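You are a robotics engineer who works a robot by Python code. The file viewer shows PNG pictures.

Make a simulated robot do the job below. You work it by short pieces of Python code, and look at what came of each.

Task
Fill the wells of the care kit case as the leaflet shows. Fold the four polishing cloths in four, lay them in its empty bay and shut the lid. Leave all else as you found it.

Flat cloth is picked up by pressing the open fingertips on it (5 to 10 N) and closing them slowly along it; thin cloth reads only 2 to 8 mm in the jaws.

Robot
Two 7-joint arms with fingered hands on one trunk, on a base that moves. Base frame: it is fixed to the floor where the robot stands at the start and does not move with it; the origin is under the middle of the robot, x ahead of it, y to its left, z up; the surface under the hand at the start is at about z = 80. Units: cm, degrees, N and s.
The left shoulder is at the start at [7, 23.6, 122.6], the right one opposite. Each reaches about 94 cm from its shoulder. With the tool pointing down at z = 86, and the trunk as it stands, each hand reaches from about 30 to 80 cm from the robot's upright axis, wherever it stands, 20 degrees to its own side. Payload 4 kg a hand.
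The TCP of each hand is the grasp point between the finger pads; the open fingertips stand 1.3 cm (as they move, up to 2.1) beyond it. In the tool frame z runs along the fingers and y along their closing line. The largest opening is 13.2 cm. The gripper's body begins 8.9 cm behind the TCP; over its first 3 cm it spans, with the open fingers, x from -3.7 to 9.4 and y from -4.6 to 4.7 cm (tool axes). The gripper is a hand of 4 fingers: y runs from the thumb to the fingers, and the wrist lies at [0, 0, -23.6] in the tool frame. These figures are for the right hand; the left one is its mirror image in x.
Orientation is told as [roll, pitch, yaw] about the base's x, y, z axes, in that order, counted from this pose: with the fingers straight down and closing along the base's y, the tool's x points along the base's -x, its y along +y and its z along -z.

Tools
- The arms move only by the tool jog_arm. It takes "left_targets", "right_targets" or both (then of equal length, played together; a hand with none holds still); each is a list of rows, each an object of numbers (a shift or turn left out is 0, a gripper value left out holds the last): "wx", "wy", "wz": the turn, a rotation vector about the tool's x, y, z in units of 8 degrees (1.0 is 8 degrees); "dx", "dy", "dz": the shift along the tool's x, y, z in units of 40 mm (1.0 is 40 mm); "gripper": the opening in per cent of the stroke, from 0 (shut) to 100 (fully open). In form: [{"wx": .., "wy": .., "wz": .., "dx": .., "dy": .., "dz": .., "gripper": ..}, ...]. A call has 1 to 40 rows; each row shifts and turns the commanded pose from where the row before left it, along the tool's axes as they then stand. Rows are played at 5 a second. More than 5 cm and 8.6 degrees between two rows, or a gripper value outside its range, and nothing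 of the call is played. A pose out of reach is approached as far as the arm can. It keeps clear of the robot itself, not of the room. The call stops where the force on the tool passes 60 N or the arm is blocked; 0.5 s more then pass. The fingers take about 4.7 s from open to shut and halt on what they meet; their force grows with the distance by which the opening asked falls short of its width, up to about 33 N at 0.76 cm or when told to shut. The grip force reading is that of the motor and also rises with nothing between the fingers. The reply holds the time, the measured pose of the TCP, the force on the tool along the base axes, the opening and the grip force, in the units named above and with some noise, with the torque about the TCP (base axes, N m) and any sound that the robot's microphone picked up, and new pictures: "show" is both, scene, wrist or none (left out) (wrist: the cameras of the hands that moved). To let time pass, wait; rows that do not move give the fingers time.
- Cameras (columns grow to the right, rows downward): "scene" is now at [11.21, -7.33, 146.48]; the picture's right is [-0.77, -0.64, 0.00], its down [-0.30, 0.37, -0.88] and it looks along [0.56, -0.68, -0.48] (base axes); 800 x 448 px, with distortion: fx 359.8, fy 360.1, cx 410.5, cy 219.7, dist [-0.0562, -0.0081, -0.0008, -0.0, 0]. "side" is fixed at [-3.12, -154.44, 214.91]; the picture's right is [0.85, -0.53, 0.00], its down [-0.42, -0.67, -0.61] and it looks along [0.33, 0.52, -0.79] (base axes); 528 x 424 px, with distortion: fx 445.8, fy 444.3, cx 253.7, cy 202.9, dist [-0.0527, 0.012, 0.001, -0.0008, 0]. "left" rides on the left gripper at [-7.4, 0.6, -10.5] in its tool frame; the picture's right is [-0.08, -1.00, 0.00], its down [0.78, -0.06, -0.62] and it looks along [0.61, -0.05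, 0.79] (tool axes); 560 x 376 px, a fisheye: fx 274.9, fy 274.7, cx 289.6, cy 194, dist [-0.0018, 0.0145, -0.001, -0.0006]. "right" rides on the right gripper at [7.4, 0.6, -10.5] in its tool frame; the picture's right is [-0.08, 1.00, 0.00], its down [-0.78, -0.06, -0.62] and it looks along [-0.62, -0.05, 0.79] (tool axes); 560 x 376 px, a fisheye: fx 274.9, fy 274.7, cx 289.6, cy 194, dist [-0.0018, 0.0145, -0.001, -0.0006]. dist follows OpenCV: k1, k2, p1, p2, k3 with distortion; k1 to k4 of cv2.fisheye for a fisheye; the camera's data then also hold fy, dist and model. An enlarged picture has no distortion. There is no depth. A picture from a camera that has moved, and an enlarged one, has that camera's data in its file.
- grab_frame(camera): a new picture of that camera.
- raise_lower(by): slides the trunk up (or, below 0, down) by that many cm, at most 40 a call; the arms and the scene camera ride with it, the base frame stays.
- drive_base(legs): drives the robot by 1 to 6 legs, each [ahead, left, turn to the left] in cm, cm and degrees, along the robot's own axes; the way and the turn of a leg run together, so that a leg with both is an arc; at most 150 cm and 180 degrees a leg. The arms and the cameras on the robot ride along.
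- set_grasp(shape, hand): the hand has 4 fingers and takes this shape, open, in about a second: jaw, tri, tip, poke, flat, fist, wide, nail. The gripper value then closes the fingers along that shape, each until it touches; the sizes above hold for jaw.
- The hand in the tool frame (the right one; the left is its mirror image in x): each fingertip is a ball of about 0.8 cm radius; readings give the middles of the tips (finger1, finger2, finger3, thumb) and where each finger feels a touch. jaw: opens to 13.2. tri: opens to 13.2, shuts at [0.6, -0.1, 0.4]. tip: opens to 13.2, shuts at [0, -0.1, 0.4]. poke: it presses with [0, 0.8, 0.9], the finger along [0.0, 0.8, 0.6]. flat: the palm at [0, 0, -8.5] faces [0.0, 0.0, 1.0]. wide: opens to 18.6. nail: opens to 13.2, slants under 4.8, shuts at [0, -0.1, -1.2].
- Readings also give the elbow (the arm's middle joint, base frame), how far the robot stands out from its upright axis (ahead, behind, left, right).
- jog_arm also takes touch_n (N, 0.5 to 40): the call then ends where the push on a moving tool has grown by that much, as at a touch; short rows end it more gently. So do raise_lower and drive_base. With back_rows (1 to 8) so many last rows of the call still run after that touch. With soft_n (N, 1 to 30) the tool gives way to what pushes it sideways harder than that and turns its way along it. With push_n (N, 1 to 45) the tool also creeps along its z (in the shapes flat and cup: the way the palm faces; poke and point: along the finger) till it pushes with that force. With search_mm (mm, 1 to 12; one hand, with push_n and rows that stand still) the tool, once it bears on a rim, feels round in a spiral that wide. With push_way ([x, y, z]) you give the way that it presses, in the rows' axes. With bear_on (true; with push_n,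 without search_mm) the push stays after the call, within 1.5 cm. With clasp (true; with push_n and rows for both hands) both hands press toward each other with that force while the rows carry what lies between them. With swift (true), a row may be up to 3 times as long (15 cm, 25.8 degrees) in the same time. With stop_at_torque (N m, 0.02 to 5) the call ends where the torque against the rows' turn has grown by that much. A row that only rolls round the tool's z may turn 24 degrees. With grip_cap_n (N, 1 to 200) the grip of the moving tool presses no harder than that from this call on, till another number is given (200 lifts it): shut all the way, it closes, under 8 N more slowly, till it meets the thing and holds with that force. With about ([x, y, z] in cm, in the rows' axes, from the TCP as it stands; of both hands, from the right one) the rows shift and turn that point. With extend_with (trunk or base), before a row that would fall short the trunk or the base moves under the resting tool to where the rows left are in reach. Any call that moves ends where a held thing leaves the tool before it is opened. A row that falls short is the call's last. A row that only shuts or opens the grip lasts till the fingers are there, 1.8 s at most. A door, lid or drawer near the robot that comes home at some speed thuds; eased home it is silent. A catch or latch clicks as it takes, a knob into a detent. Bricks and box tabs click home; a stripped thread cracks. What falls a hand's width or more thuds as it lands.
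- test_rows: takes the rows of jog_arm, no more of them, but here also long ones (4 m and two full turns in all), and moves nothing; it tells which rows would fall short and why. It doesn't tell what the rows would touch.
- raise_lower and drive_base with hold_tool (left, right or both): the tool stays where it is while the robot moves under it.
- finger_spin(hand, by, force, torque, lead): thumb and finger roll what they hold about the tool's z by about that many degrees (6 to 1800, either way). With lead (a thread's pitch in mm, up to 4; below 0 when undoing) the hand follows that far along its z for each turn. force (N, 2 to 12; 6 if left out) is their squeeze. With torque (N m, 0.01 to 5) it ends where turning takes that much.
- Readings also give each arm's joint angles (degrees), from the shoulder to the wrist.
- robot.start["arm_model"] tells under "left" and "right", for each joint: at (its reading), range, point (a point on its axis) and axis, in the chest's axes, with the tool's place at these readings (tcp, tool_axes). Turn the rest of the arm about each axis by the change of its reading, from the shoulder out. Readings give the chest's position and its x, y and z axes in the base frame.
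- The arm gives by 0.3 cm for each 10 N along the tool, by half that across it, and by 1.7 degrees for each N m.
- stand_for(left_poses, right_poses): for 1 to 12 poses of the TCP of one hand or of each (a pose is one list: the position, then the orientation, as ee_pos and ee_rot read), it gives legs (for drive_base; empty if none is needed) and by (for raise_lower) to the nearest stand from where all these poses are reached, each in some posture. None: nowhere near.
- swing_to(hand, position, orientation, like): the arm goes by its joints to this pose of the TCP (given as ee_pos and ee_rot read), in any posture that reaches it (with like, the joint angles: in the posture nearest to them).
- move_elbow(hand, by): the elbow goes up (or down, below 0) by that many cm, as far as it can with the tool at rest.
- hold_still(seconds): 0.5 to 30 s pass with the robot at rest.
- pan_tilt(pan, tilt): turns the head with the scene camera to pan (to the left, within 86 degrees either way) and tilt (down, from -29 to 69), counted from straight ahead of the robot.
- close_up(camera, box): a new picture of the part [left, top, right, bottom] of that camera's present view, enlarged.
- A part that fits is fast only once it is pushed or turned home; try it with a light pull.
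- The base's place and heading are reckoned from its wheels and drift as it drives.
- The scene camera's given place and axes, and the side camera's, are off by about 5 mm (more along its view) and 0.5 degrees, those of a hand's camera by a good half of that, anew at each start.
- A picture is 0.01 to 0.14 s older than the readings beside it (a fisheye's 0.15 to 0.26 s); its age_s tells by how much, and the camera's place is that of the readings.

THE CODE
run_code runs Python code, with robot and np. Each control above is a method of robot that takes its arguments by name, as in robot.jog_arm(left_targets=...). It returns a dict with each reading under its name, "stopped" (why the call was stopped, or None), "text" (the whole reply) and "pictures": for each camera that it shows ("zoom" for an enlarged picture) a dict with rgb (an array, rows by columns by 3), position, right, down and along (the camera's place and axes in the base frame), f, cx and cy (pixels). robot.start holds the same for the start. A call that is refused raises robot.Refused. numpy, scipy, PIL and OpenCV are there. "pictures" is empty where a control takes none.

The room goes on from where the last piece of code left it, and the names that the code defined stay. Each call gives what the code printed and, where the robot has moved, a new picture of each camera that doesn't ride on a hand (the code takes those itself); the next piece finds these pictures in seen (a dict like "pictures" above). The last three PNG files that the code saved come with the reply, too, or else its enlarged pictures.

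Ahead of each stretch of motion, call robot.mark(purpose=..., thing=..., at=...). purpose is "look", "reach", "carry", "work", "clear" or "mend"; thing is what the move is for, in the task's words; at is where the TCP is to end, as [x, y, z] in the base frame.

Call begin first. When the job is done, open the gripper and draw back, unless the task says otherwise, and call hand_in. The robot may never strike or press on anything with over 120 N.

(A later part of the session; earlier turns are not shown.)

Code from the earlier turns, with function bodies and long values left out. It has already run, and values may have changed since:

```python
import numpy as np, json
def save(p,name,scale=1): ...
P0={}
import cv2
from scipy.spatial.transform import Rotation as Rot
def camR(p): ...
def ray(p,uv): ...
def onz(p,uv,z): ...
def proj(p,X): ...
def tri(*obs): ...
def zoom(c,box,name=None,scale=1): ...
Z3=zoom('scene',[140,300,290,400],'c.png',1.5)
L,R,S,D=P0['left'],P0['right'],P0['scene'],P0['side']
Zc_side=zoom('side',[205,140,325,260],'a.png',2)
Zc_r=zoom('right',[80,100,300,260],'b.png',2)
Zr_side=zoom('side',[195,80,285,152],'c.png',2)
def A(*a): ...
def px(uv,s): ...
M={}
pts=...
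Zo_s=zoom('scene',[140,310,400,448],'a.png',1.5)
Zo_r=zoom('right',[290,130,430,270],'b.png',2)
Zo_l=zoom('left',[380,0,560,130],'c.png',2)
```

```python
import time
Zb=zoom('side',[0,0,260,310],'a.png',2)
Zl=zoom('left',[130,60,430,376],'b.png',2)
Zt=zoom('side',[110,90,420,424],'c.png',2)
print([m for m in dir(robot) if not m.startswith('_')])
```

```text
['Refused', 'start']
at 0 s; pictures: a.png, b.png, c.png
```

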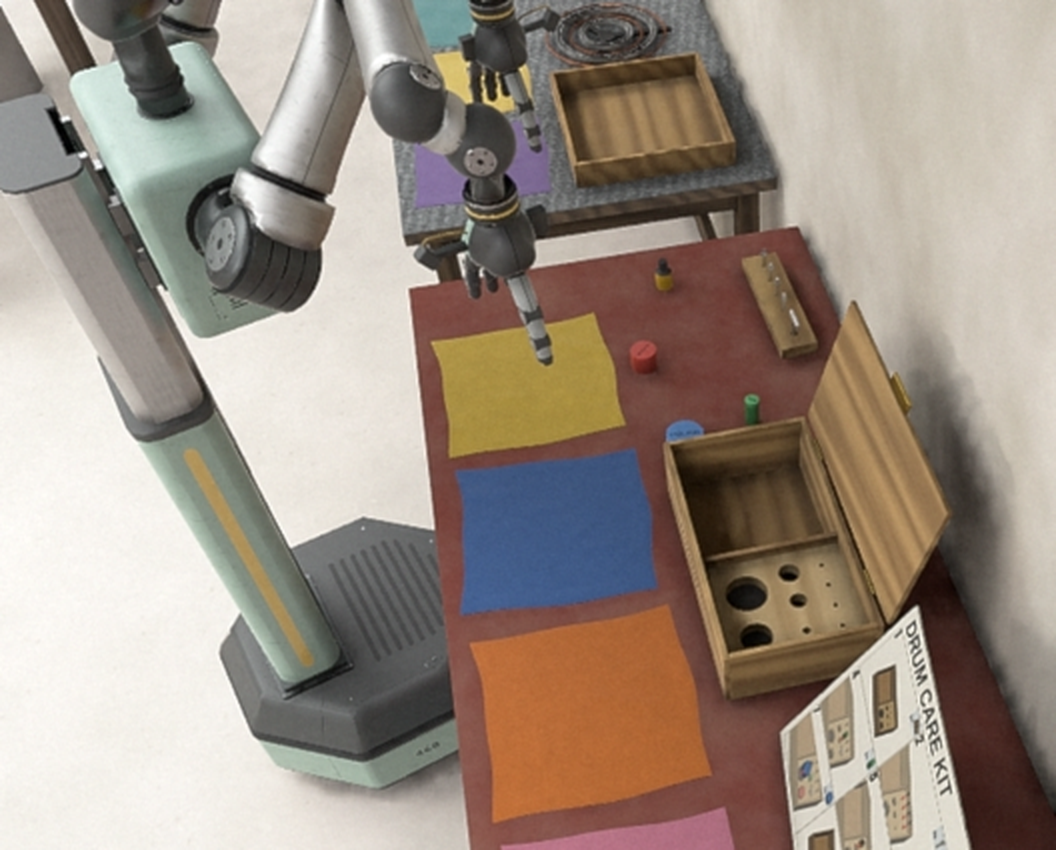

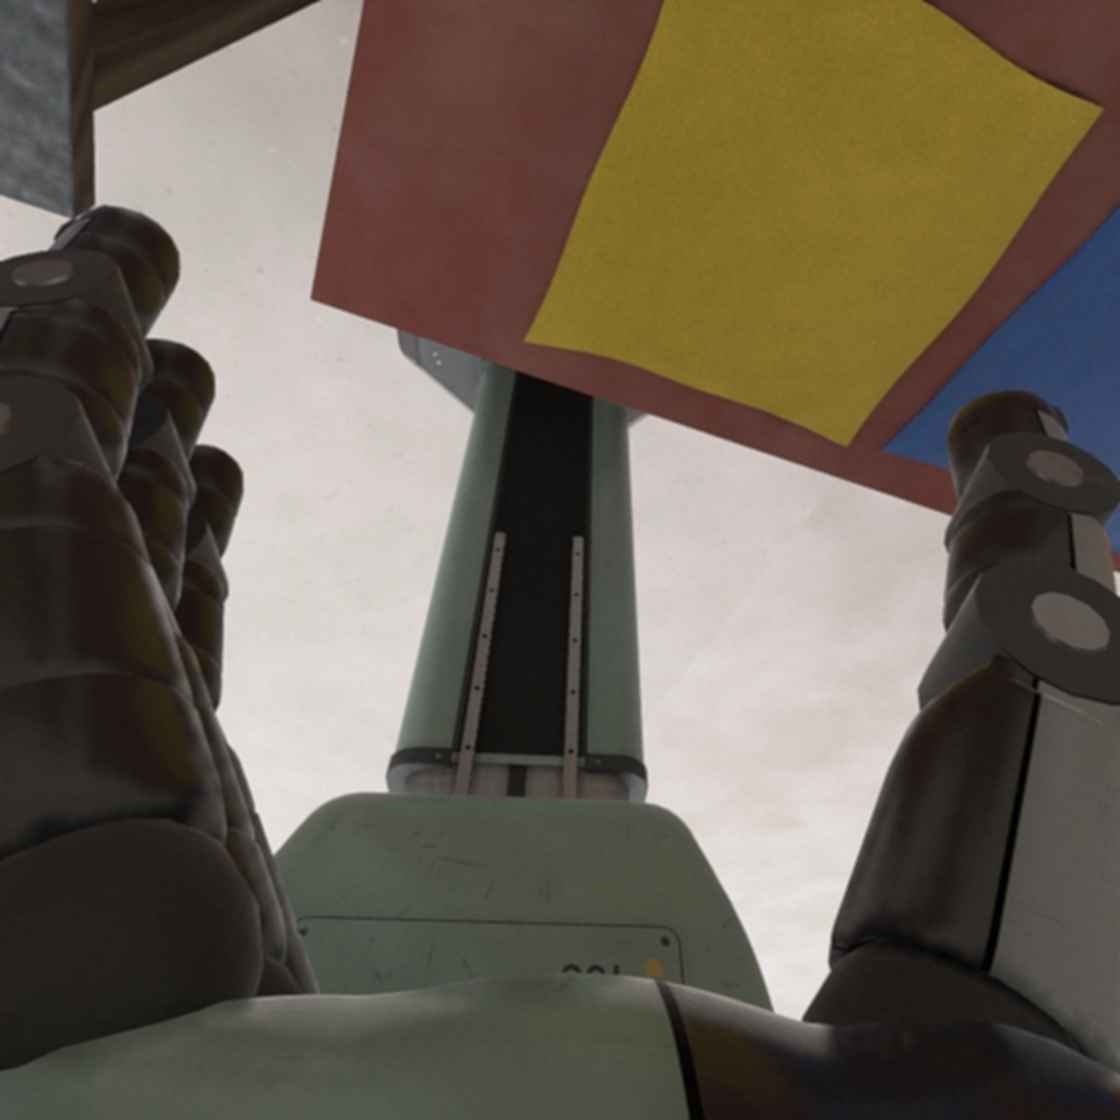

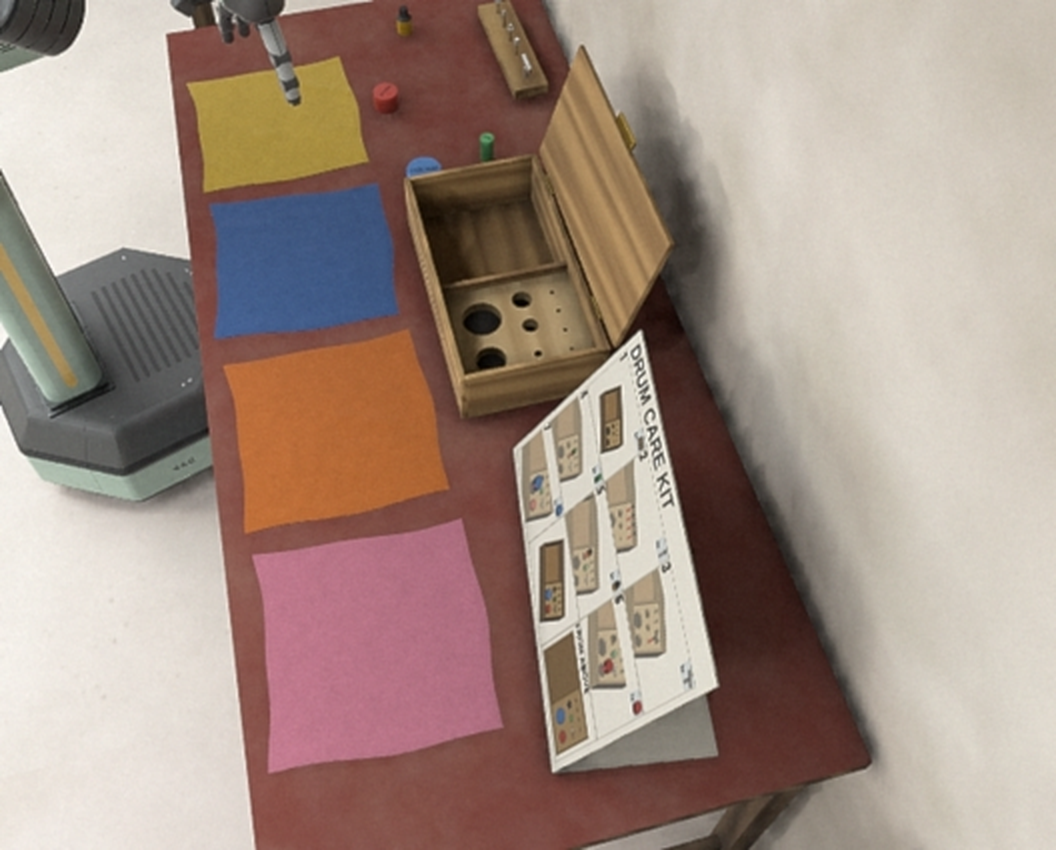

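```python
from scipy.optimize import least_squares
cams={'side':[Zc_side,Zr_side,Zb,Zt,D],'right':[Zc_r,Zo_r,R],'scene':[Z3,Zo_s,S],'left':[Zo_l,Zl,L]}
def cname(p):
    for k,v in cams.items():
        if any(p is q for q in v): return k
O={}
def ob(k,p,uv,s): O.setdefault(k,[]).append((cname(p),ray(p,px(uv,s))[0],p['position']))
for k,(a,b) in {'FL top':((183,141),(1064,512)),'FR top':((342,712),(106,319)),'BL top':((552,72),(983,826)),'BR top':((762,622),(238,712)),
'FR bot':((346,816),(258,237)),'key':((560,634),(341,539)),'rod4':((656,622),(350,614)),
'div back':((640,378),(619,723)),'b FR':((167,524),(706,227)),'o FL':((195,567),(638,229)),'lidBR':((776,616),(236,724))}.items():
    ob(k,Zc_side,a,2);ob(k,Zc_r,b,2)
ob('FL bot',Zc_r,(1066,406),2);ob('FL bot',Zo_l,(434,1020),2)
for k,(a,b) in pts.items():
    ob(k,Zr_side,a,2);ob(k,Z3,b,1.5)
for k,uv in {'rod2 top':(881,1020),'rod3 top':(779,1008),'rod4 top':(676,994),'rod2 h':(849,947),'rod3 h':(751,933),'rod4 h':(651,919),'key h':(498,900),'rack FRb':(439,793),'rack FR':(448,829),'rack BR':(397,941),'y FR':(506,75),'b FL':(326,54),'wax':(180,669),'grease':(862,386),'polish':(182,328)}.items(): ob(k,Zo_r,uv,2)
for k,uv in {'y FR':(997,462),'b FL':(1094,397),'wax':(910,76),'grease':(667,462),'polish':(1057,213),'bottle':(125,537)}.items(): ob(k,Zo_s,uv,1.5)
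for k,uv in {'y FR':(252,993),'b FL':(310,1015),'wax':(653,677),'grease':(194,833),'polish':(461,927),'rack FRb':(577,309),'rack FR':(626,275),'rod1':(1023,935),'rod2':(1047,958),'rod3':(1070,980),'rod4':(1094,1001),'key':(984,1065),'BL top':(1061,620)}.items(): ob(k,Zo_l,uv,2)
for k,uv in {'y FR':(82,95),'b FL':(107,155),'wax':(415,25),'rod1':(599,463),'rod2':(618,514),'rod3':(636,568)}.items(): ob(k,Zc_side,uv,2)
for k,uv in {'grease':(161,534),'bottle':(245,149)}.items(): ob(k,Zr_side,uv,2)
for k,a,b in [('y NL',(524,341),(431,341)),('y NR',(849,446),(449,457)),('b NL',(884,450),(457,470)),('T NL',(311,298),(410,290))]:
    ob(k,Zl,a,2);ob(k,Zb,b,2)
ob('y FR',Zl,(1104,108),2)
names=list(O); cn=list(cams)
def tri2(obs,corr=None):
    Am=np.zeros((3,3));b=np.zeros(3)
    for c,d,o in obs:
        if corr: d=corr[c][0]@d;o=o+corr[c][1]
        Mx=np.eye(3)-np.outer(d,d);Am+=Mx;b+=Mx@o
    return np.linalg.solve(Am,b)
def mk(x): return {c:(Rot.from_rotvec(np.radians(x[6*i:6*i+3])).as_matrix(),x[6*i+3:6*i+6]) for i,c in enumerate(cn)}
def res(x,show=False):
    corr=mk(x[:24]);r=[]
    for i,k in enumerate(names):
        X=x[24+3*i:27+3*i]
        for c,d,o in O[k]:
            w=X-o-corr[c][1];w/=np.linalg.norm(w);e=np.cross(w,corr[c][0]@d)/0.0008;r+=list(e)
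            if show and np.linalg.norm(e)>2.5: print('  res',k,c,np.linalg.norm(e))
    for i,c in enumerate(cn):
        s=(0.5,0.5) if c in('side','scene') else (0.4,0.45)
        r+=list(x[6*i:6*i+3]/s[0])+list(x[6*i+3:6*i+6]/s[1])
    fl=[x[24+3*names.index(k)+2] for k in ['FR bot','b FR','o FL','FL bot','rack FRb','y FR','b FL','y NL','y NR','b NL','T NL']]
    r+=list((np.array(fl)-np.mean(fl))/0.12)
    return np.array(r)
x0=np.r_[np.zeros(24),np.concatenate([tri2(O[k]) for k in names])]
sol=least_squares(res,x0,loss='soft_l1',f_scale=2);res(sol.x,True)
CORR=mk(sol.x[:24]);print(sol.x[:24].reshape(4,6))
M={k:sol.x[24+3*i:27+3*i] for i,k in enumerate(names)}
for k in names: print(k,M[k])
```

```text
[[-0.14  0.07  0.38  0.06 -0.13 -0.14]
 [ 0.4  -0.07 -0.71 -0.4  -0.01  0.22]
 [ 0.02 -0.1  -0.03  0.47 -0.16 -0.19]
 [-0.    0.21  0.25 -0.03  0.25  0.05]]
FL top [ 46.64 -47.86  90.49]
FR top [ 35.05 -83.88  90.33]
BL top [ 66.36 -54.1   90.54]
BR top [ 54.88 -90.16  90.49]
FR bot [ 35.08 -83.76  80.68]
key [ 47.84 -83.4   86.32]
rod4 [ 52.28 -85.26  86.34]
div back [ 59.44 -73.05  87.97]
b FR [ 36.32 -63.31  80.66]
o FL [ 36.17 -66.44  80.61]
lidBR [ 55.44 -90.41  90.77]
FL bot [ 46.5  -47.82  80.66]
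rod2 top [ 83.36 -17.84  86.32]
rod3 top [ 82.3  -21.68  86.31]
rod4 top [ 81.19 -25.52  86.32]
rod1 h [ 84.47 -13.98  82.82]
rod2 h [ 83.37 -17.84  82.9 ]
rod3 h [ 82.3  -21.66  82.88]
rod4 h [ 81.22 -25.51  82.84]
key h [ 79.65 -31.29  82.78]
rack FL [ 82.4  -10.34  82.86]
rack BL [ 88.15 -11.93  82.84]
rack FR [ 75.91 -33.37  82.72]
rack BR [ 81.65 -34.96  82.86]
rack FRb [ 75.9  -33.33  80.73]
keyL [ 80.16 -29.48  86.19]
keyR [ 79.08 -33.22  86.2 ]
y FR [ 47.22 -33.07  80.55]
b FL [ 46.11 -38.13  80.67]
wax [ 64.32 -42.91  85.52]
grease [ 56.17 -22.89  84.06]
polish [ 52.76 -42.51  83.85]
bottle [68.56 -7.12 85.87]
rod1 [ 55.37 -75.53  86.34]
rod2 [ 54.34 -78.75  86.34]
rod3 [ 53.3  -82.01  86.31]
y NL [28.8   1.02 80.69]
y NR [ 21.29 -24.99  80.7 ]
b NL [ 21.13 -27.92  80.7 ]
T NL [30.94 15.77 80.56]
at 0 s; pictures: none, as the robot has not moved
```

```python
def fix(p,c):
    q=dict(p);Rm,t=CORR[c]
    q['position']=p['position']+t
    for k in('right','down','along'): q[k]=Rm@p[k]
    return q
ZT=80.66
Ztf,Zbf,Zcsf,Zcrf,Rf,Sf=fix(Zt,'side'),fix(Zb,'side'),fix(Zc_side,'side'),fix(Zc_r,'right'),fix(R,'right'),fix(S,'scene')
e1=onz(Ztf,px((167,36),2),ZT);e2=onz(Ztf,px((257,848),2),ZT);print(e1,e2,np.degrees(np.arctan2(*(e1-e2)[:2])))
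TH=-np.degrees(np.arctan2(*(e1-e2)[:2]))
Uv=A(np.cos(np.radians(TH)),np.sin(np.radians(TH)),0);Vv=A(-Uv[1],Uv[0],0)
def T(X): X=np.asarray(X,float); return np.stack([X@Uv,X@Vv,X[...,2]],-1)
def B(u,v,z): return u*Uv+v*Vv+A(0,0,z)
print('edge',T(e1),T(e2),'farR',T(onz(Ztf,px((871,765),2),ZT)),'farL',T(onz(Zbf,px((799,227),2),ZT)))
CL0={}
for n,cs in {'yellow':[(187,83),(204,191),(369,162),(340,57)],'blue':[(210,204),(215,338),(399,315),(379,184)],'orange':[(223,365),(245,532),(449,490),(409,331)],'pink':[(252,555),(268,773),(503,727),(461,519)]}.items():
    CL0[n]=np.array([onz(Ztf,px(c,2),ZT) for c in cs]);print(n,T(CL0[n])[:,:2].tolist().__repr__()[:0],T(CL0[n])[:,:2].ravel())
for k in M: print(k,T(M[k]))
print('lid TL',[T(x) if i==0 else x for i,x in enumerate(tri((Ztf,px((583,47),2)),(Rf,px((510,679),2))))])
print('lid TR',[T(x) if i==0 else x for i,x in enumerate(tri((Ztf,px((671,243),2)),(Rf,px((153,594),2))))])
print('leaf TL',[T(x) if i==0 else x for i,x in enumerate(tri((Ztf,px((640,331),2)),(Rf,px((84,505),2))))])
print('leaf BL',T(onz(Ztf,px((514,450),2),ZT)),'BR',T(onz(Ztf,px((553,772),2),ZT)))
for n,uv in {'wblue':(403,538),'wred':(428,654),'wbottle':(514,484),'wwax':(538,556)}.items():
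    M[n]=onz(Zcsf,px(uv,2),86.33);print(n,M[n],T(M[n]))
def dia(p,a,b,z,s=2): return np.linalg.norm(onz(p,px(a,s),z)-onz(p,px(b,s),z))
print('wells',dia(Zcsf,(347,540),(459,536),86.33),dia(Zcsf,(385,656),(472,652),86.33),dia(Zcsf,(485,485),(543,483),86.33),dia(Zcsf,(515,557),(561,555),86.33),dia(Zcsf,(549,635),(571,634),86.33),dia(Zcsf,(649,622),(663,621),86.33))
Zrsf=fix(Zr_side,'side');Zorf=fix(Zo_r,'right')
print('items',dia(Zorf,(83,325),(281,325),83.85),dia(Zrsf,(104,538),(218,531),84.06),dia(Zrsf,(213,192),(285,189),84),dia(Zrsf,(226,150),(264,148),85.87),dia(Zrsf,(604,755),(666,753),85.5))
print('chest',[ (onz(Zbf,px(c,2),z)) for c,z in [((200,337),100),((200,337),95),((74,80),133)]])
```

```text
[30.62 15.03 80.66] [ -11.89 -118.74   80.66] 17.630260419426435
edge [24.63 23.59 80.66] [  24.63 -116.76   80.66] farR [  93.68 -125.44   80.66] farL [94.29 24.12 80.66]
yellow  [ 27.17   9.81  27.76 -17.07  55.   -17.25  54.58   9.98]
blue  [ 28.45 -20.17  26.7  -46.96  53.72 -49.51  55.7  -22.57]
orange  [ 27.37 -52.03  27.53 -78.93  54.59 -79.58  54.59 -52.75]
pink  [  28.05  -82.35   26.76 -109.29   53.95 -110.99   55.19  -84.07]
FL top [ 58.94 -31.48  90.49]
FR top [ 58.81 -69.32  90.33]
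BL top [ 79.63 -31.46  90.54]
BR top [ 79.61 -69.31  90.49]
FR bot [ 58.8  -69.2   80.68]
key [ 70.85 -64.99  86.32]
rod4 [ 75.65 -65.42  86.34]
div back [ 78.78 -51.62  87.97]
b FR [ 53.79 -49.34  80.66]
o FL [ 54.6  -52.36  80.61]
lidBR [ 80.22 -69.37  90.77]
FL bot [ 58.8  -31.49  80.66]
rod2 top [84.85  8.25 86.32]
rod3 top [85.    4.27 86.31]
rod4 top [85.11  0.27 86.32]
rod1 h [84.73 12.26 82.82]
rod2 h [84.86  8.25 82.9 ]
rod3 h [84.99  4.28 82.88]
rod4 h [85.14  0.29 82.84]
key h [85.39 -5.7  82.78]
rack FL [81.66 15.1  82.86]
rack BL [87.63 15.33 82.84]
rack FR [82.45 -8.82 82.72]
rack BR [88.4  -8.59 82.86]
rack FRb [82.43 -8.78 80.73]
keyL [85.33 -3.82 86.19]
keyR [85.43 -7.71 86.2 ]
y FR [ 55.01 -17.21  80.55]
b FL [ 55.49 -22.37  80.67]
wax [ 74.3  -21.42  85.52]
grease [60.47 -4.8  84.06]
polish [ 63.16 -24.53  83.85]
bottle [67.49 13.98 85.87]
rod1 [ 75.64 -55.21  86.34]
rod2 [ 75.64 -58.59  86.34]
rod3 [ 75.63 -62.02  86.31]
y NL [27.14  9.7  80.69]
y NR [ 27.86 -17.37  80.7 ]
b NL [ 28.6  -20.21  80.7 ]
T NL [24.72 24.4  80.56]
lid TL [array([ 85.99, -31.6 , 110.62]), [0.1, 0.1]]
lid TR [array([ 85.65, -69.26, 110.77]), [0.09, 0.09]]
leaf TL [array([ 79.09, -78.16, 106.77]), [0.05, 0.05]]
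leaf BL [ 64.54 -75.86  80.66] BR [  58.24 -117.19   80.66]
wblue [ 44.31 -74.25  86.33] [ 64.72 -57.35  86.33]
wred [ 41.68 -80.92  86.33] [ 64.23 -64.49  86.33]
wbottle [ 50.91 -74.34  86.33] [ 71.04 -55.43  86.33]
wwax [ 49.49 -78.8   86.33] [ 71.03 -60.11  86.33]
wells 5.664341853452837 4.283754824624859 2.9746460409839934 2.3205921774278444 1.0897474228747503 0.6987544681734064
items 5.631314266879569 4.181018792483799 2.808470424407045 1.4727229717113728 2.172244355641383
chest [array([ -3.32,  -3.17, 100.  ]), array([-3.33,  3.43, 95.  ]), array([ -3.22,   9.47, 133.  ])]
at 0 s; pictures: none, as the robot has not moved
```

```python
AM=robot.start['arm_model']
R0=np.diag([-1.,1.,-1.])
def rotm(rpy): return Rot.from_euler('xyz',rpy,degrees=True).as_matrix()@R0
def rpy(Rm): return Rot.from_matrix(Rm@R0.T).as_euler('xyz',degrees=True)
def fk(h,q,full=False):
    m=AM[h];Rm=np.eye(3);t=np.zeros(3);P=[]
    for i in range(7):
        p=A(*m['point'][i]);a=A(*m['axis'][i]);a/=np.linalg.norm(a)
        P.append(Rm@p+t)
        Ri=Rot.from_rotvec(a*np.radians(q[i]-m['at'][i])).as_matrix()
        t=Rm@(p-Ri@p)+t;Rm=Rm@Ri
    X=Rm@A(*m['tcp'])+t;Rt=Rm@np.array(m['tool_axes']).T
    return (X,Rt,np.array(P)) if full else (X,Rt)
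st=robot.start
print(fk('right',st['right_joint angles']),rotm(st['right_ee_rot']))
def ik(h,X,Rt,q0,w=0.002):
    rg=np.array(AM[h]['range'])
    def f(q):
        x,r=fk(h,q);return np.r_[x-X,Rot.from_matrix(r@Rt.T).as_rotvec()*30,(q-q0)*w]
    s=least_squares(f,np.clip(q0,rg[:,0]+2.1,rg[:,1]-2.1),bounds=(rg[:,0]+2,rg[:,1]-2),max_nfev=60)
    return s.x,np.linalg.norm(s.fun[:6])
def Rz(a): return Rot.from_euler('z',a,degrees=True).as_matrix()
tg={'rod1':(84.7,12.3,86,0),'rod4':(85.1,0.3,86,0),'key':(85.4,-5.7,86,90),'h1':(75.6,-55.2,90,0),'h4':(75.6,-65.4,90,0),'h4up':(75.6,-65.4,98,0),'hkey':(70.9,-65,90,90),'bottle':(67.5,14,85,0),'grease':(60.5,-4.8,84,90),'polish':(63.2,-24.5,84,0),'wred':(64.2,-64.5,88,90)}
def trial(bx,by,hd,zc,h='right',q0=None):
    q=np.array(q0 if q0 is not None else st[h+'_joint angles'],float)
    for k,(u,v,z,yw) in tg.items():
        X=Rz(-hd)@(B(u,v,z)-A(bx,by,zc));Rt=Rz(-hd)@rotm([0,0,TH+yw])
        q1,e=ik(h,X,Rt,q);x,r,P=fk(h,q1,True)
        print(k,q1.round(0),round(e,2),'elbow',T(Rz(hd)@P[3]+A(bx,by,zc)).round(0))
trial(18,-6,0,122.7)
print()
trial(18,-6,0,122.7,q0=[60,20,30,70,40,40,0])
Zq=zoom('side',[280,370,420,424],'a.png',2)
```

```text
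(array([ 29.5 , -45.78,  -3.01]), array([[-1.  , -0.01,  0.01],
       [-0.01,  1.  , -0.  ],
       [-0.01, -0.  , -1.  ]])) [[-1.   -0.01  0.  ]
 [-0.01  1.   -0.01]
 [-0.   -0.01 -1.  ]]
rod1 [ 98. -21. 145.  41.  59.  43. 170.] 1.83 elbow [ 61.  -0. 125.]
rod4 [109. -21. 145.  73.  49.  30. 144.] 0.79 elbow [ 60.  -1. 131.]
key [109. -21. 138.  79.  52.  24.  49.] 0.0 elbow [ 60.  -1. 131.]
h1 [112.  29. 113.  79.  60.  25.  87.] 0.0 elbow [ 65. -30. 132.]
h4 [116.  48. 121.  57.  52.  41.  83.] 0.0 elbow [ 60. -41. 130.]
h4up [128.  45. 114.  59.  55.  48.  84.] 0.0 elbow [ 58. -40. 135.]
hkey [105.  43. 105.  63.  72.  21.  -0.] 0.0 elbow [ 62. -38. 128.]
bottle [ 96. -21. 145.  46.  72.  38. 170.] 13.95 elbow [ 61.  -0. 123.]
grease [118. -21. 145. 129.  53.  -2.  14.] 9.69 elbow [ 58.  -1. 136.]
polish [108. -21. 126. 131.  57.  -5.  95.] 0.0 elbow [ 60.  -1. 131.]
wred [103.  41. 103.  78.  71.  14. -12.] 0.0 elbow [ 63. -37. 127.]

rod1 [ 98. -21. 145.  41.  59.  43. 170.] 1.83 elbow [ 61.  -0. 125.]
rod4 [109. -21. 145.  73.  49.  30. 144.] 0.79 elbow [ 60.  -1. 131.]
key [109. -21. 138.  79.  52.  24.  49.] 0.0 elbow [ 60.  -1. 131.]
h1 [109.  28. 111.  78.  64.  23.  90.] 0.0 elbow [ 65. -30. 131.]
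h4 [121.  49. 124.  60.  43.  44.  76.] 0.0 elbow [ 59. -41. 132.]
h4up [133.  45. 118.  62.  42.  52.  74.] 0.0 elbow [ 57. -41. 137.]
hkey [96. 42. 98. 59. 82. 10.  6.] 0.0 elbow [ 63. -38. 125.]
bottle [ 96. -21. 145.  46.  72.  38. 170.] 13.95 elbow [ 61.  -0. 123.]
grease [118. -21. 145. 129.  53.  -2.  14.] 9.69 elbow [ 58.  -1. 136.]
polish [108. -21. 126. 131.  57.  -5.  95.] 0.0 elbow [ 60.  -1. 131.]
wred [93. 40. 98. 75. 81.  4. -7.] 0.0 elbow [ 64. -37. 123.]
at 0 s; pictures: a.png
```

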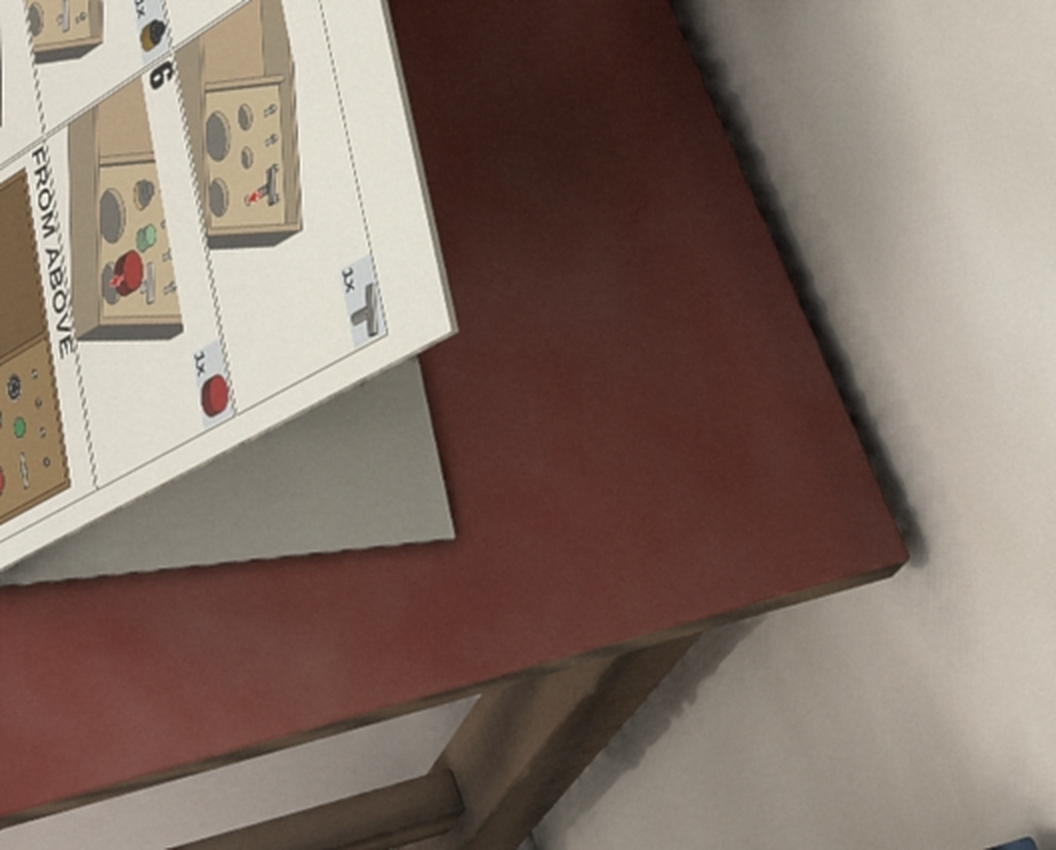

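```python
def rodr(a,th):
    K=np.array([[0,-a[2],a[1]],[a[2],0,-a[0]],[-a[1],a[0],0]]);return np.eye(3)+np.sin(th)*K+(1-np.cos(th))*K@K
MD={h:dict(p=np.array(AM[h]['point']),a=np.array(AM[h]['axis'])/np.linalg.norm(AM[h]['axis'],axis=1,keepdims=True),at=np.array(AM[h]['at']),rg=np.array(AM[h]['range']),tcp=np.array(AM[h]['tcp']),ax=np.array(AM[h]['tool_axes']).T) for h in AM}
def fkj(h,q):
    m=MD[h];Rm=np.eye(3);t=np.zeros(3);P=np.zeros((7,3));Ax=np.zeros((7,3));dq=np.radians(q-m['at'])
    for i in range(7):
        p=m['p'][i];P[i]=Rm@p+t;Ax[i]=Rm@m['a'][i];Ri=rodr(m['a'][i],dq[i]);t=Rm@(p-Ri@p)+t;Rm=Rm@Ri
    X=Rm@m['tcp']+t
    return X,Rm@m['ax'],P,np.vstack([np.cross(Ax,X-P).T,Ax.T*30])
def ik2(h,X,Rt,q0,mg=3,n=40):
    rg=MD[h]['rg'];lo,hi=rg[:,0]+mg,rg[:,1]-mg;q=np.clip(np.array(q0,float),lo,hi)
    for it in range(n):
        x,r,P,J=fkj(h,q);E=Rt@r.T
        e=np.r_[X-x,Rot.from_matrix(E).as_rotvec()*30]
        if np.linalg.norm(e)<0.03: break
        W=np.ones(7)
        for _ in range(3):
            Jw=J*W;d=W*np.degrees(Jw.T@np.linalg.solve(Jw@Jw.T+1.0*np.eye(6),e))
            bad=((q<=lo+1e-6)&(d<0))|((q>=hi-1e-6)&(d>0))
            if not bad.any(): break
            W[bad]=0
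        d*=min(1,20/max(1e-9,np.abs(d).max()));q=np.clip(q+d,lo,hi)
    return q,np.linalg.norm(e)
def trial(u0,v0,hr,zc,h='right',show=False,tgs=None,q0=None):
    hd=TH+hr;b=B(u0,v0,zc);worst=0
    for k,(u,v,z,yw) in (tgs or tg).items():
        X=Rz(-hd)@(B(u,v,z)-b);Rt=Rz(-hd)@rotm([0,0,TH+yw])
        q1,e=ik2(h,X,Rt,q0 if q0 is not None else ([110,20,115,75,60,25,70] if h=='right' else [110,20,-115,75,-60,25,70]),mg=5);worst=max(worst,e)
        if show: print(k,q1.round(0),round(e,2),'elbow',T(Rz(hd)@fkj(h,q1)[2][3]+b).round(0))
        elif e>0.1: return k
    return 'OK'
t0=time.time()
for zc in (122.7,115):
  for hr in (30,40,50,60,70):
    for u0 in (5,10,15,20):
        print(zc,hr,u0,[(v0,trial(u0,v0,hr,zc)) for v0 in (-22,-18,-14,-10,-6)])
print(time.time()-t0)
```

```text
122.7 30 5 [(-22, 'rod1'), (-18, 'rod1'), (-14, 'rod1'), (-10, 'rod1'), (-6, 'rod1')]
122.7 30 10 [(-22, 'rod1'), (-18, 'rod1'), (-14, 'rod1'), (-10, 'rod1'), (-6, 'rod1')]
122.7 30 15 [(-22, 'rod1'), (-18, 'rod1'), (-14, 'rod1'), (-10, 'rod1'), (-6, 'rod1')]
122.7 30 20 [(-22, 'rod1'), (-18, 'rod1'), (-14, 'rod1'), (-10, 'rod1'), (-6, 'rod1')]
122.7 40 5 [(-22, 'rod1'), (-18, 'rod1'), (-14, 'rod1'), (-10, 'rod1'), (-6, 'rod1')]
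122.7 40 10 [(-22, 'rod1'), (-18, 'rod1'), (-14, 'rod1'), (-10, 'rod1'), (-6, 'bottle')]
122.7 40 15 [(-22, 'rod1'), (-18, 'rod1'), (-14, 'rod1'), (-10, 'bottle'), (-6, 'bottle')]
122.7 40 20 [(-22, 'rod1'), (-18, 'rod1'), (-14, 'rod1'), (-10, 'bottle'), (-6, 'bottle')]
122.7 50 5 [(-22, 'rod1'), (-18, 'rod1'), (-14, 'rod1'), (-10, 'rod1'), (-6, 'h4')]
122.7 50 10 [(-22, 'rod1'), (-18, 'rod1'), (-14, 'rod1'), (-10, 'bottle'), (-6, 'h4')]
122.7 50 15 [(-22, 'rod1'), (-18, 'rod1'), (-14, 'bottle'), (-10, 'bottle'), (-6, 'h4up')]
122.7 50 20 [(-22, 'rod1'), (-18, 'bottle'), (-14, 'bottle'), (-10, 'bottle'), (-6, 'bottle')]
122.7 60 5 [(-22, 'rod1'), (-18, 'rod1'), (-14, 'h4'), (-10, 'h4'), (-6, 'h1')]
122.7 60 10 [(-22, 'rod1'), (-18, 'OK'), (-14, 'h4'), (-10, 'h4'), (-6, 'h4')]
122.7 60 15 [(-22, 'bottle'), (-18, 'bottle'), (-14, 'h4up'), (-10, 'h4'), (-6, 'h4')]
122.7 60 20 [(-22, 'bottle'), (-18, 'bottle'), (-14, 'h4up'), (-10, 'h4'), (-6, 'h4')]
122.7 70 5 [(-22, 'rod1'), (-18, 'h4'), (-14, 'h1'), (-10, 'h1'), (-6, 'h1')]
122.7 70 10 [(-22, 'h4'), (-18, 'h4'), (-14, 'h4up'), (-10, 'h1'), (-6, 'h1')]
122.7 70 15 [(-22, 'h4'), (-18, 'h4'), (-14, 'h4up'), (-10, 'h1'), (-6, 'h4')]
122.7 70 20 [(-22, 'h4up'), (-18, 'h4'), (-14, 'h4up'), (-10, 'h1'), (-6, 'h4')]
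115 30 5 [(-22, 'rod1'), (-18, 'rod1'), (-14, 'rod1'), (-10, 'rod1'), (-6, 'rod1')]
115 30 10 [(-22, 'rod1'), (-18, 'rod1'), (-14, 'rod1'), (-10, 'rod1'), (-6, 'rod1')]
115 30 15 [(-22, 'rod1'), (-18, 'rod1'), (-14, 'rod1'), (-10, 'rod1'), (-6, 'rod1')]
115 30 20 [(-22, 'rod1'), (-18, 'rod1'), (-14, 'rod1'), (-10, 'rod1'), (-6, 'rod1')]
115 40 5 [(-22, 'rod1'), (-18, 'rod1'), (-14, 'rod1'), (-10, 'rod1'), (-6, 'rod1')]
115 40 10 [(-22, 'rod1'), (-18, 'rod1'), (-14, 'rod1'), (-10, 'rod1'), (-6, 'bottle')]
115 40 15 [(-22, 'rod1'), (-18, 'rod1'), (-14, 'rod1'), (-10, 'bottle'), (-6, 'bottle')]
115 40 20 [(-22, 'rod1'), (-18, 'rod1'), (-14, 'rod1'), (-10, 'bottle'), (-6, 'bottle')]
115 50 5 [(-22, 'rod1'), (-18, 'rod1'), (-14, 'rod1'), (-10, 'rod1'), (-6, 'h4')]
115 50 10 [(-22, 'rod1'), (-18, 'rod1'), (-14, 'bottle'), (-10, 'h4up'), (-6, 'h4')]
115 50 15 [(-22, 'rod1'), (-18, 'rod1'), (-14, 'bottle'), (-10, 'bottle'), (-6, 'h4')]
115 50 20 [(-22, 'rod1'), (-18, 'bottle'), (-14, 'bottle'), (-10, 'bottle'), (-6, 'h4up')]
115 60 5 [(-22, 'rod1'), (-18, 'rod1'), (-14, 'h4'), (-10, 'h4'), (-6, 'h1')]
115 60 10 [(-22, 'rod1'), (-18, 'h4up'), (-14, 'h4'), (-10, 'h4'), (-6, 'h1')]
115 60 15 [(-22, 'bottle'), (-18, 'bottle'), (-14, 'h4'), (-10, 'h4'), (-6, 'h4')]
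115 60 20 [(-22, 'bottle'), (-18, 'bottle'), (-14, 'h4'), (-10, 'h4'), (-6, 'h4')]
115 70 5 [(-22, 'rod1'), (-18, 'h4'), (-14, 'h1'), (-10, 'h1'), (-6, 'h1')]
115 70 10 [(-22, 'h4'), (-18, 'h4'), (-14, 'h1'), (-10, 'h1'), (-6, 'h1')]
115 70 15 [(-22, 'h4'), (-18, 'h4'), (-14, 'h4'), (-10, 'h1'), (-6, 'h1')]
115 70 20 [(-22, 'h4'), (-18, 'h4'), (-14, 'h4'), (-10, 'h1'), (-6, 'h1')]
2.9051926136016846
at 0 s; pictures: none, as the robot has not moved
```

```python
tgl={k:(u,v,z,180 if yw==0 else 90) for k,(u,v,z,yw) in tg.items()}
for zc in (122.7,):
  for hr in (-20,-30,-40,-50,-60,-70):
    for u0 in (5,10,15,20):
        print(zc,hr,u0,[(v0,trial(u0,v0,hr,zc,'left',tgs=tgl,q0=[110,20,-115,75,-60,25,80])) for v0 in (-54,-50,-46,-42,-38,-34,-30)])
trial(12,-18,57,122.7,show=True)
```

```text
122.7 -20 5 [(-54, 'rod1'), (-50, 'rod1'), (-46, 'rod1'), (-42, 'rod1'), (-38, 'rod1'), (-34, 'rod1'), (-30, 'rod1')]
122.7 -20 10 [(-54, 'rod1'), (-50, 'rod1'), (-46, 'rod1'), (-42, 'rod1'), (-38, 'rod1'), (-34, 'rod1'), (-30, 'h1')]
122.7 -20 15 [(-54, 'rod1'), (-50, 'rod1'), (-46, 'rod1'), (-42, 'OK'), (-38, 'h4'), (-34, 'h4'), (-30, 'h4')]
122.7 -20 20 [(-54, 'rod1'), (-50, 'rod1'), (-46, 'OK'), (-42, 'OK'), (-38, 'OK'), (-34, 'h4'), (-30, 'h4')]
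122.7 -30 5 [(-54, 'rod1'), (-50, 'rod1'), (-46, 'rod1'), (-42, 'rod1'), (-38, 'rod1'), (-34, 'rod1'), (-30, 'rod1')]
122.7 -30 10 [(-54, 'rod1'), (-50, 'rod1'), (-46, 'rod1'), (-42, 'rod1'), (-38, 'rod1'), (-34, 'h4'), (-30, 'h4')]
122.7 -30 15 [(-54, 'rod1'), (-50, 'rod1'), (-46, 'rod1'), (-42, 'OK'), (-38, 'OK'), (-34, 'OK'), (-30, 'h4')]
122.7 -30 20 [(-54, 'rod1'), (-50, 'key'), (-46, 'key'), (-42, 'rod1'), (-38, 'rod4'), (-34, 'OK'), (-30, 'grease')]
122.7 -40 5 [(-54, 'rod1'), (-50, 'rod1'), (-46, 'rod1'), (-42, 'rod1'), (-38, 'rod1'), (-34, 'rod1'), (-30, 'rod1')]
122.7 -40 10 [(-54, 'rod1'), (-50, 'rod1'), (-46, 'rod1'), (-42, 'rod1'), (-38, 'OK'), (-34, 'OK'), (-30, 'h4')]
122.7 -40 15 [(-54, 'rod1'), (-50, 'rod1'), (-46, 'OK'), (-42, 'OK'), (-38, 'OK'), (-34, 'key'), (-30, 'OK')]
122.7 -40 20 [(-54, 'OK'), (-50, 'OK'), (-46, 'polish'), (-42, 'polish'), (-38, 'polish'), (-34, 'grease'), (-30, 'grease')]
122.7 -50 5 [(-54, 'rod1'), (-50, 'rod1'), (-46, 'rod1'), (-42, 'rod1'), (-38, 'rod1'), (-34, 'OK'), (-30, 'h4')]
122.7 -50 10 [(-54, 'rod1'), (-50, 'rod1'), (-46, 'rod1'), (-42, 'OK'), (-38, 'OK'), (-34, 'OK'), (-30, 'OK')]
122.7 -50 15 [(-54, 'rod1'), (-50, 'rod1'), (-46, 'OK'), (-42, 'OK'), (-38, 'OK'), (-34, 'OK'), (-30, 'OK')]
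122.7 -50 20 [(-54, 'rod1'), (-50, 'OK'), (-46, 'polish'), (-42, 'polish'), (-38, 'polish'), (-34, 'polish'), (-30, 'grease')]
122.7 -60 5 [(-54, 'rod1'), (-50, 'rod1'), (-46, 'rod1'), (-42, 'rod1'), (-38, 'rod1'), (-34, 'rod1'), (-30, 'OK')]
122.7 -60 10 [(-54, 'rod1'), (-50, 'rod1'), (-46, 'rod1'), (-42, 'rod1'), (-38, 'OK'), (-34, 'OK'), (-30, 'OK')]
122.7 -60 15 [(-54, 'rod1'), (-50, 'rod1'), (-46, 'rod1'), (-42, 'OK'), (-38, 'polish'), (-34, 'polish'), (-30, 'polish')]
122.7 -60 20 [(-54, 'rod1'), (-50, 'rod1'), (-46, 'rod1'), (-42, 'polish'), (-38, 'polish'), (-34, 'polish'), (-30, 'grease')]
122.7 -70 5 [(-54, 'rod1'), (-50, 'rod1'), (-46, 'rod1'), (-42, 'rod1'), (-38, 'rod1'), (-34, 'rod1'), (-30, 'rod1')]
122.7 -70 10 [(-54, 'rod1'), (-50, 'rod1'), (-46, 'rod1'), (-42, 'rod1'), (-38, 'rod1'), (-34, 'rod1'), (-30, 'OK')]
122.7 -70 15 [(-54, 'rod1'), (-50, 'rod1'), (-46, 'rod1'), (-42, 'rod1'), (-38, 'rod1'), (-34, 'h1'), (-30, 'polish')]
122.7 -70 20 [(-54, 'rod1'), (-50, 'rod1'), (-46, 'rod1'), (-42, 'rod1'), (-38, 'h4up'), (-34, 'h1'), (-30, 'bottle')]
rod1 [104.   8. 142.  57.  48.  39. 164.] 0.02 elbow [ 59.  -0. 128.]
rod4 [113.  12. 141.  79.  38.  31. 141.] 0.0 elbow [ 60.  -3. 134.]
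key [103.   7. 119.  81.  62.  17.  58.] 0.0 elbow [ 60.  -1. 129.]
h1 [125.  55.  88.  93.  61.  18.  84.] 0.0 elbow [ 68. -30. 133.]
h4 [133.  71.  74.  70.  70.  20.  90.] 0.0 elbow [ 67. -39. 129.]
h4up [148.  65.  59.  72.  74.  28.  90.] 0.0 elbow [ 66. -38. 134.]
hkey [112.  71.  82.  79.  79.   9.  -5.] 0.0 elbow [ 68. -37. 126.]
bottle [113. -18. 142.  91.  45.  21. 166.] 0.19 elbow [ 45.   7. 133.]
grease [119. -17. 142. 129.  41.  -1.  49.] 0.01 elbow [ 45.   5. 137.]
polish [112.  10. 121. 136.  50.  -8.  99.] 0.0 elbow [ 60.  -3. 134.]
wred [108.  71.  86.  92.  77.   5. -17.] 0.0 elbow [ 68. -37. 125.]
at 0 s; pictures: none, as the robot has not moved
```

```python
Za=zoom('scene',[640,230,800,400],'a.png',1.3)
Zb2=zoom('left',[0,0,260,376],'b.png',1.6)
trial(13,-38,-48,122.7,'left',True,tgs=tgl,q0=[110,20,-115,75,-60,25,80])
tg2={k:(u,v,z,150 if yw==0 else 90) for k,(u,v,z,yw) in tg.items()}
trial(13,-38,-48,122.7,'left',True,tgs=tg2,q0=[110,20,-115,75,-60,25,80])
```

```text
rod1 [ 62.  96. -97.  34. -71.  31. -10.] 0.01 elbow [ 60.  -3. 123.]
rod4 [ 69. 104. -90.  66. -73.  12.  12.] 0.03 elbow [ 57.  -1. 124.]
key [ 68. 102. -86.  74. -74.   9. -69.] 0.0 elbow [ 58.  -1. 124.]
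h1 [ 110.   49. -124.   93.  -71.   12.   91.] 0.0 elbow [ 69. -29. 130.]
h4 [ 106.   32. -123.   75.  -70.   19.   91.] 0.01 elbow [ 67. -39. 129.]
h4up [ 114.   31. -122.   75.  -76.   24.   89.] 0.0 elbow [ 66. -38. 134.]
hkey [ 116.   28. -139.   89.  -54.   24.   17.] 0.0 elbow [ 65. -40. 135.]
bottle [  82.  133. -104.   81.  -71.    9.   -3.] 0.0 elbow [ 41.   7. 125.]
grease [  82.  140. -105.  124.  -70.   -6.  -59.] 0.01 elbow [ 37.   7. 125.]
polish [  92.  109. -108.  135.  -79.  -12.   73.] 0.0 elbow [ 55.   2. 121.]
wred [ 115.   28. -135.  100.  -55.   16.   26.] 0.01 elbow [ 66. -40. 134.]
rod1 [ 55.  97. -94.  36. -69.  33. -37.] 0.02 elbow [ 60.  -3. 123.]
rod4 [ 63. 104. -87.  67. -71.  15. -17.] 0.0 elbow [ 58.  -1. 125.]
key [ 68. 102. -86.  74. -74.   9. -69.] 0.0 elbow [ 58.  -1. 124.]
h1 [ 114.   47. -130.   94.  -67.   15.   62.] 0.0 elbow [ 69. -29. 131.]
h4 [ 109.   30. -130.   76.  -64.   23.   64.] 0.0 elbow [ 67. -40. 131.]
h4up [ 117.   30. -129.   77.  -71.   28.   62.] 0.0 elbow [ 66. -39. 135.]
hkey [ 116.   28. -139.   89.  -54.   24.   17.] 0.0 elbow [ 65. -40. 135.]
bottle [  80.  133. -104.   81.  -70.    9.  -32.] 0.0 elbow [ 41.   7. 125.]
grease [  82.  140. -105.  124.  -70.   -6.  -59.] 0.01 elbow [ 37.   7. 125.]
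polish [  91.  109. -107.  135.  -78.  -12.   43.] 0.0 elbow [ 55.   2. 122.]
wred [ 115.   28. -135.  100.  -55.   16.   26.] 0.01 elbow [ 66. -40. 134.]
at 0 s; pictures: a.png, b.png
```

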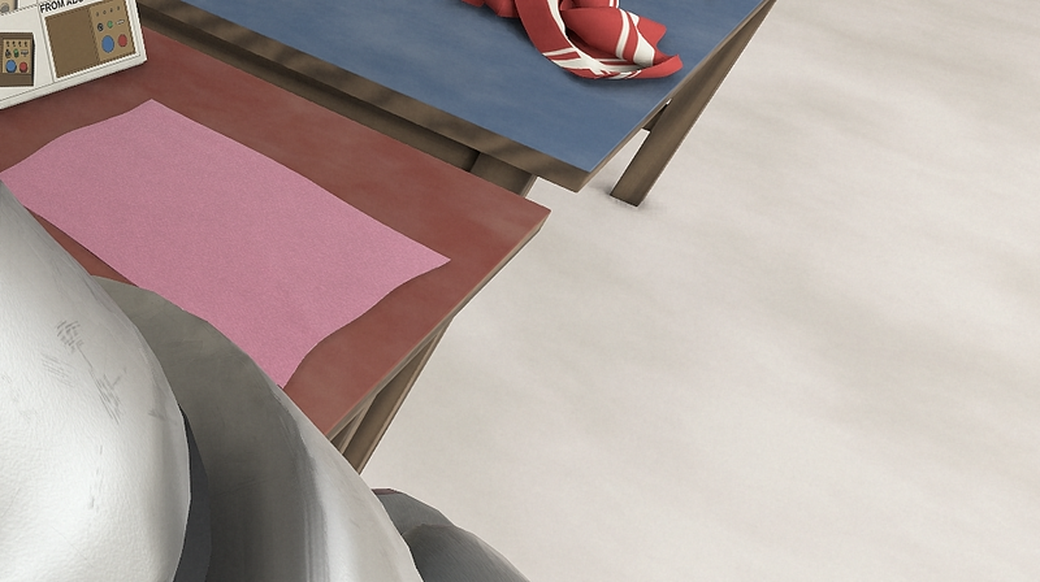

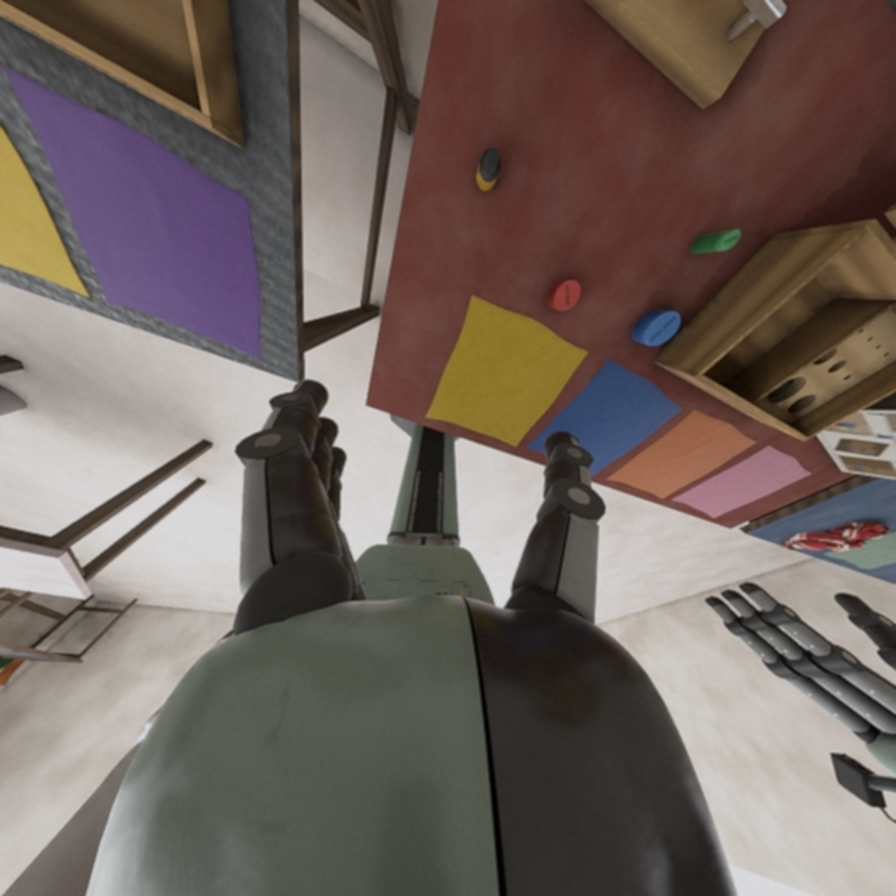

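```python
def okmg(u0,v0,hr,zc,mg):
    hd=TH+hr;b=B(u0,v0,zc)
    for k,(u,v,z,yw) in list(tgl.items())+[('r1up',(84.7,12.3,93,180)),('pup',(63.2,-24.5,97,180)),('wax',(74.3,-21.4,85,180))]:
        X=Rz(-hd)@(B(u,v,z)-b);Rt=Rz(-hd)@rotm([0,0,TH+yw])
        if min(ik2('left',X,Rt,s,mg=mg)[1] for s in ([110,20,-115,75,-60,25,80],[90,90,-110,80,-60,10,0]))>0.1: return False
    return True
for hr in (-35,-40,-45):
  for u0 in (11,13,15,17):
    print(hr,u0,[(v0,max([0]+[m for m in (4,7,10,13) if okmg(u0,v0,hr,122.7,m)])) for v0 in (-42,-40,-38,-36,-34)])
```

```text
-35 11 [(-42, 0), (-40, 0), (-38, 10), (-36, 10), (-34, 0)]
-35 13 [(-42, 7), (-40, 7), (-38, 7), (-36, 7), (-34, 7)]
-35 15 [(-42, 4), (-40, 0), (-38, 4), (-36, 4), (-34, 4)]
-35 17 [(-42, 0), (-40, 0), (-38, 0), (-36, 0), (-34, 0)]
-40 11 [(-42, 4), (-40, 7), (-38, 4), (-36, 7), (-34, 7)]
-40 13 [(-42, 4), (-40, 4), (-38, 4), (-36, 4), (-34, 4)]
-40 15 [(-42, 0), (-40, 0), (-38, 0), (-36, 0), (-34, 0)]
-40 17 [(-42, 0), (-40, 0), (-38, 0), (-36, 0), (-34, 0)]
-45 11 [(-42, 7), (-40, 7), (-38, 7), (-36, 7), (-34, 7)]
-45 13 [(-42, 4), (-40, 0), (-38, 0), (-36, 0), (-34, 0)]
-45 15 [(-42, 0), (-40, 0), (-38, 0), (-36, 0), (-34, 0)]
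-45 17 [(-42, 0), (-40, 0), (-38, 0), (-36, 0), (-34, 0)]
at 0 s; pictures: none, as the robot has not moved
```

```python
LAST={}
def upd(r):
    LAST.update({k:v for k,v in r.items() if k not in('pictures','text')});return r
upd(robot.start)
def legs_to(pts):
    x,y,h=LAST['robot x, y, heading'];out=[]
    for X,Y,H in pts:
        th=np.radians(H-h);d=Rz(-h-(H-h)/2)@A(X-x,Y-y,0)
        if abs(th)>1e-4: d=d*(th/2)/np.sin(th/2)
        out.append([float(d[0]),float(d[1]),float(H-h)]);x,y,h=X,Y,H
    return out
g=B(12.3,-38,0)
lg=legs_to([(-4.5,-19,-20),(g[0],g[1],TH-40)]);print(lg)
robot.mark(purpose='reach',thing='rods in the rack',at=[float(x) for x in M['rod1 h']+A(0,0,3.3)])
r=upd(robot.drive_base(legs=lg));print(r['text'])
r=upd(robot.pan_tilt(pan=45,tilt=42));print(r['head pan, tilt'])
r=upd(robot.set_grasp(shape='tip',hand='left'));print(r['text'])
```

```text
[[-1.2341506331895238, -19.29672730734327, -20.2], [17.10377952144597, -13.605269100621138, -37.630260419426435]]
clock: 4.0
left_ee_pos: [23.4, -82.4, 117.19]
left_ee_rot: [-0.1, -0.3, -57.4]
left_force: [-0.1, 0.3, -0.4]
left_torque: [-0.05, -0.01, 0.0]
left_width: 13.18
left_finger_force: 0.1
left_shape: jaw
left_fingertips: [[-2.29, 7.4, 0.52], [0.03, 7.41, 0.5], [2.34, 7.37, 0.5], [-0.08, -7.65, 0.41]]
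left_joint angles: [145.2, 0.1, -120.2, 89.2, -60.6, 55.3, -91.3]
left_elbow: [32.8, -52.3, 150.29]
right_ee_pos: [-22.51, -89.83, 119.72]
right_ee_rot: [-0.3, -0.2, -56.9]
right_force: [0.1, -0.1, -0.1]
right_torque: [0.02, 0.02, 0.01]
right_width: 13.18
right_finger_force: 0.0
right_shape: jaw
right_fingertips: [[2.35, 7.46, 0.52], [0.05, 7.39, 0.55], [-2.34, 7.38, 0.47], [0.05, -7.48, 0.44]]
right_joint angles: [136.5, -17.7, 79.3, 121.4, 83.7, 50.0, 68.5]
right_elbow: [2.8, -73.79, 147.7]
trunk travel left (down, up): [-70.6, 23.4]
robot x, y, heading: [0.22, -40.36, -57.3]
stands out: [58.0, 29.0, 30.0, 55.0]
chest position: [-0.04, -40.03, 122.75]
chest axes: [[0.5409, -0.8411, -0.0005], [0.8411, 0.5409, 0.001], [-0.0006, -0.0009, 1.0]]
head pan, tilt: [-50.5, 28.3]
[45.0, 41.9]
clock: 7.0
left_ee_pos: [23.38, -82.43, 117.18]
left_ee_rot: [-0.1, -0.3, -57.4]
left_force: [-0.1, 0.3, -0.3]
left_torque: [-0.06, -0.02, 0.0]
left_width: 13.18
left_finger_force: 0.0
left_shape: tip
left_fingertips: [[-2.32, 9.94, -0.92], [0.03, 7.41, 0.5], [2.26, 9.92, -0.89], [0.01, -7.67, 0.24]]
left_joint angles: [145.2, 0.1, -120.2, 89.2, -60.6, 55.3, -91.3]
left_elbow: [32.8, -52.3, 150.29]
right_ee_pos: [-22.53, -89.87, 119.7]
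right_ee_rot: [-0.2, -0.2, -56.9]
right_force: [0.1, -0.1, 0.1]
right_torque: [0.02, 0.01, 0.01]
right_width: 13.18
right_finger_force: 0.1
right_shape: jaw
right_fingertips: [[2.35, 7.46, 0.52], [0.05, 7.39, 0.55], [-2.34, 7.38, 0.47], [0.05, -7.48, 0.44]]
right_joint angles: [136.5, -17.7, 79.3, 121.4, 83.7, 50.0, 68.5]
right_elbow: [2.8, -73.79, 147.7]
trunk travel left (down, up): [-70.6, 23.4]
robot x, y, heading: [0.22, -40.36, -57.2]
stands out: [58.0, 29.0, 30.0, 55.0]
chest position: [-0.05, -40.06, 122.75]
chest axes: [[0.541, -0.841, -0.0006], [0.841, 0.541, 0.0012], [-0.0007, -0.0012, 1.0]]
head pan, tilt: [45.0, 41.9]
at 7 s; pictures: scene, side
```

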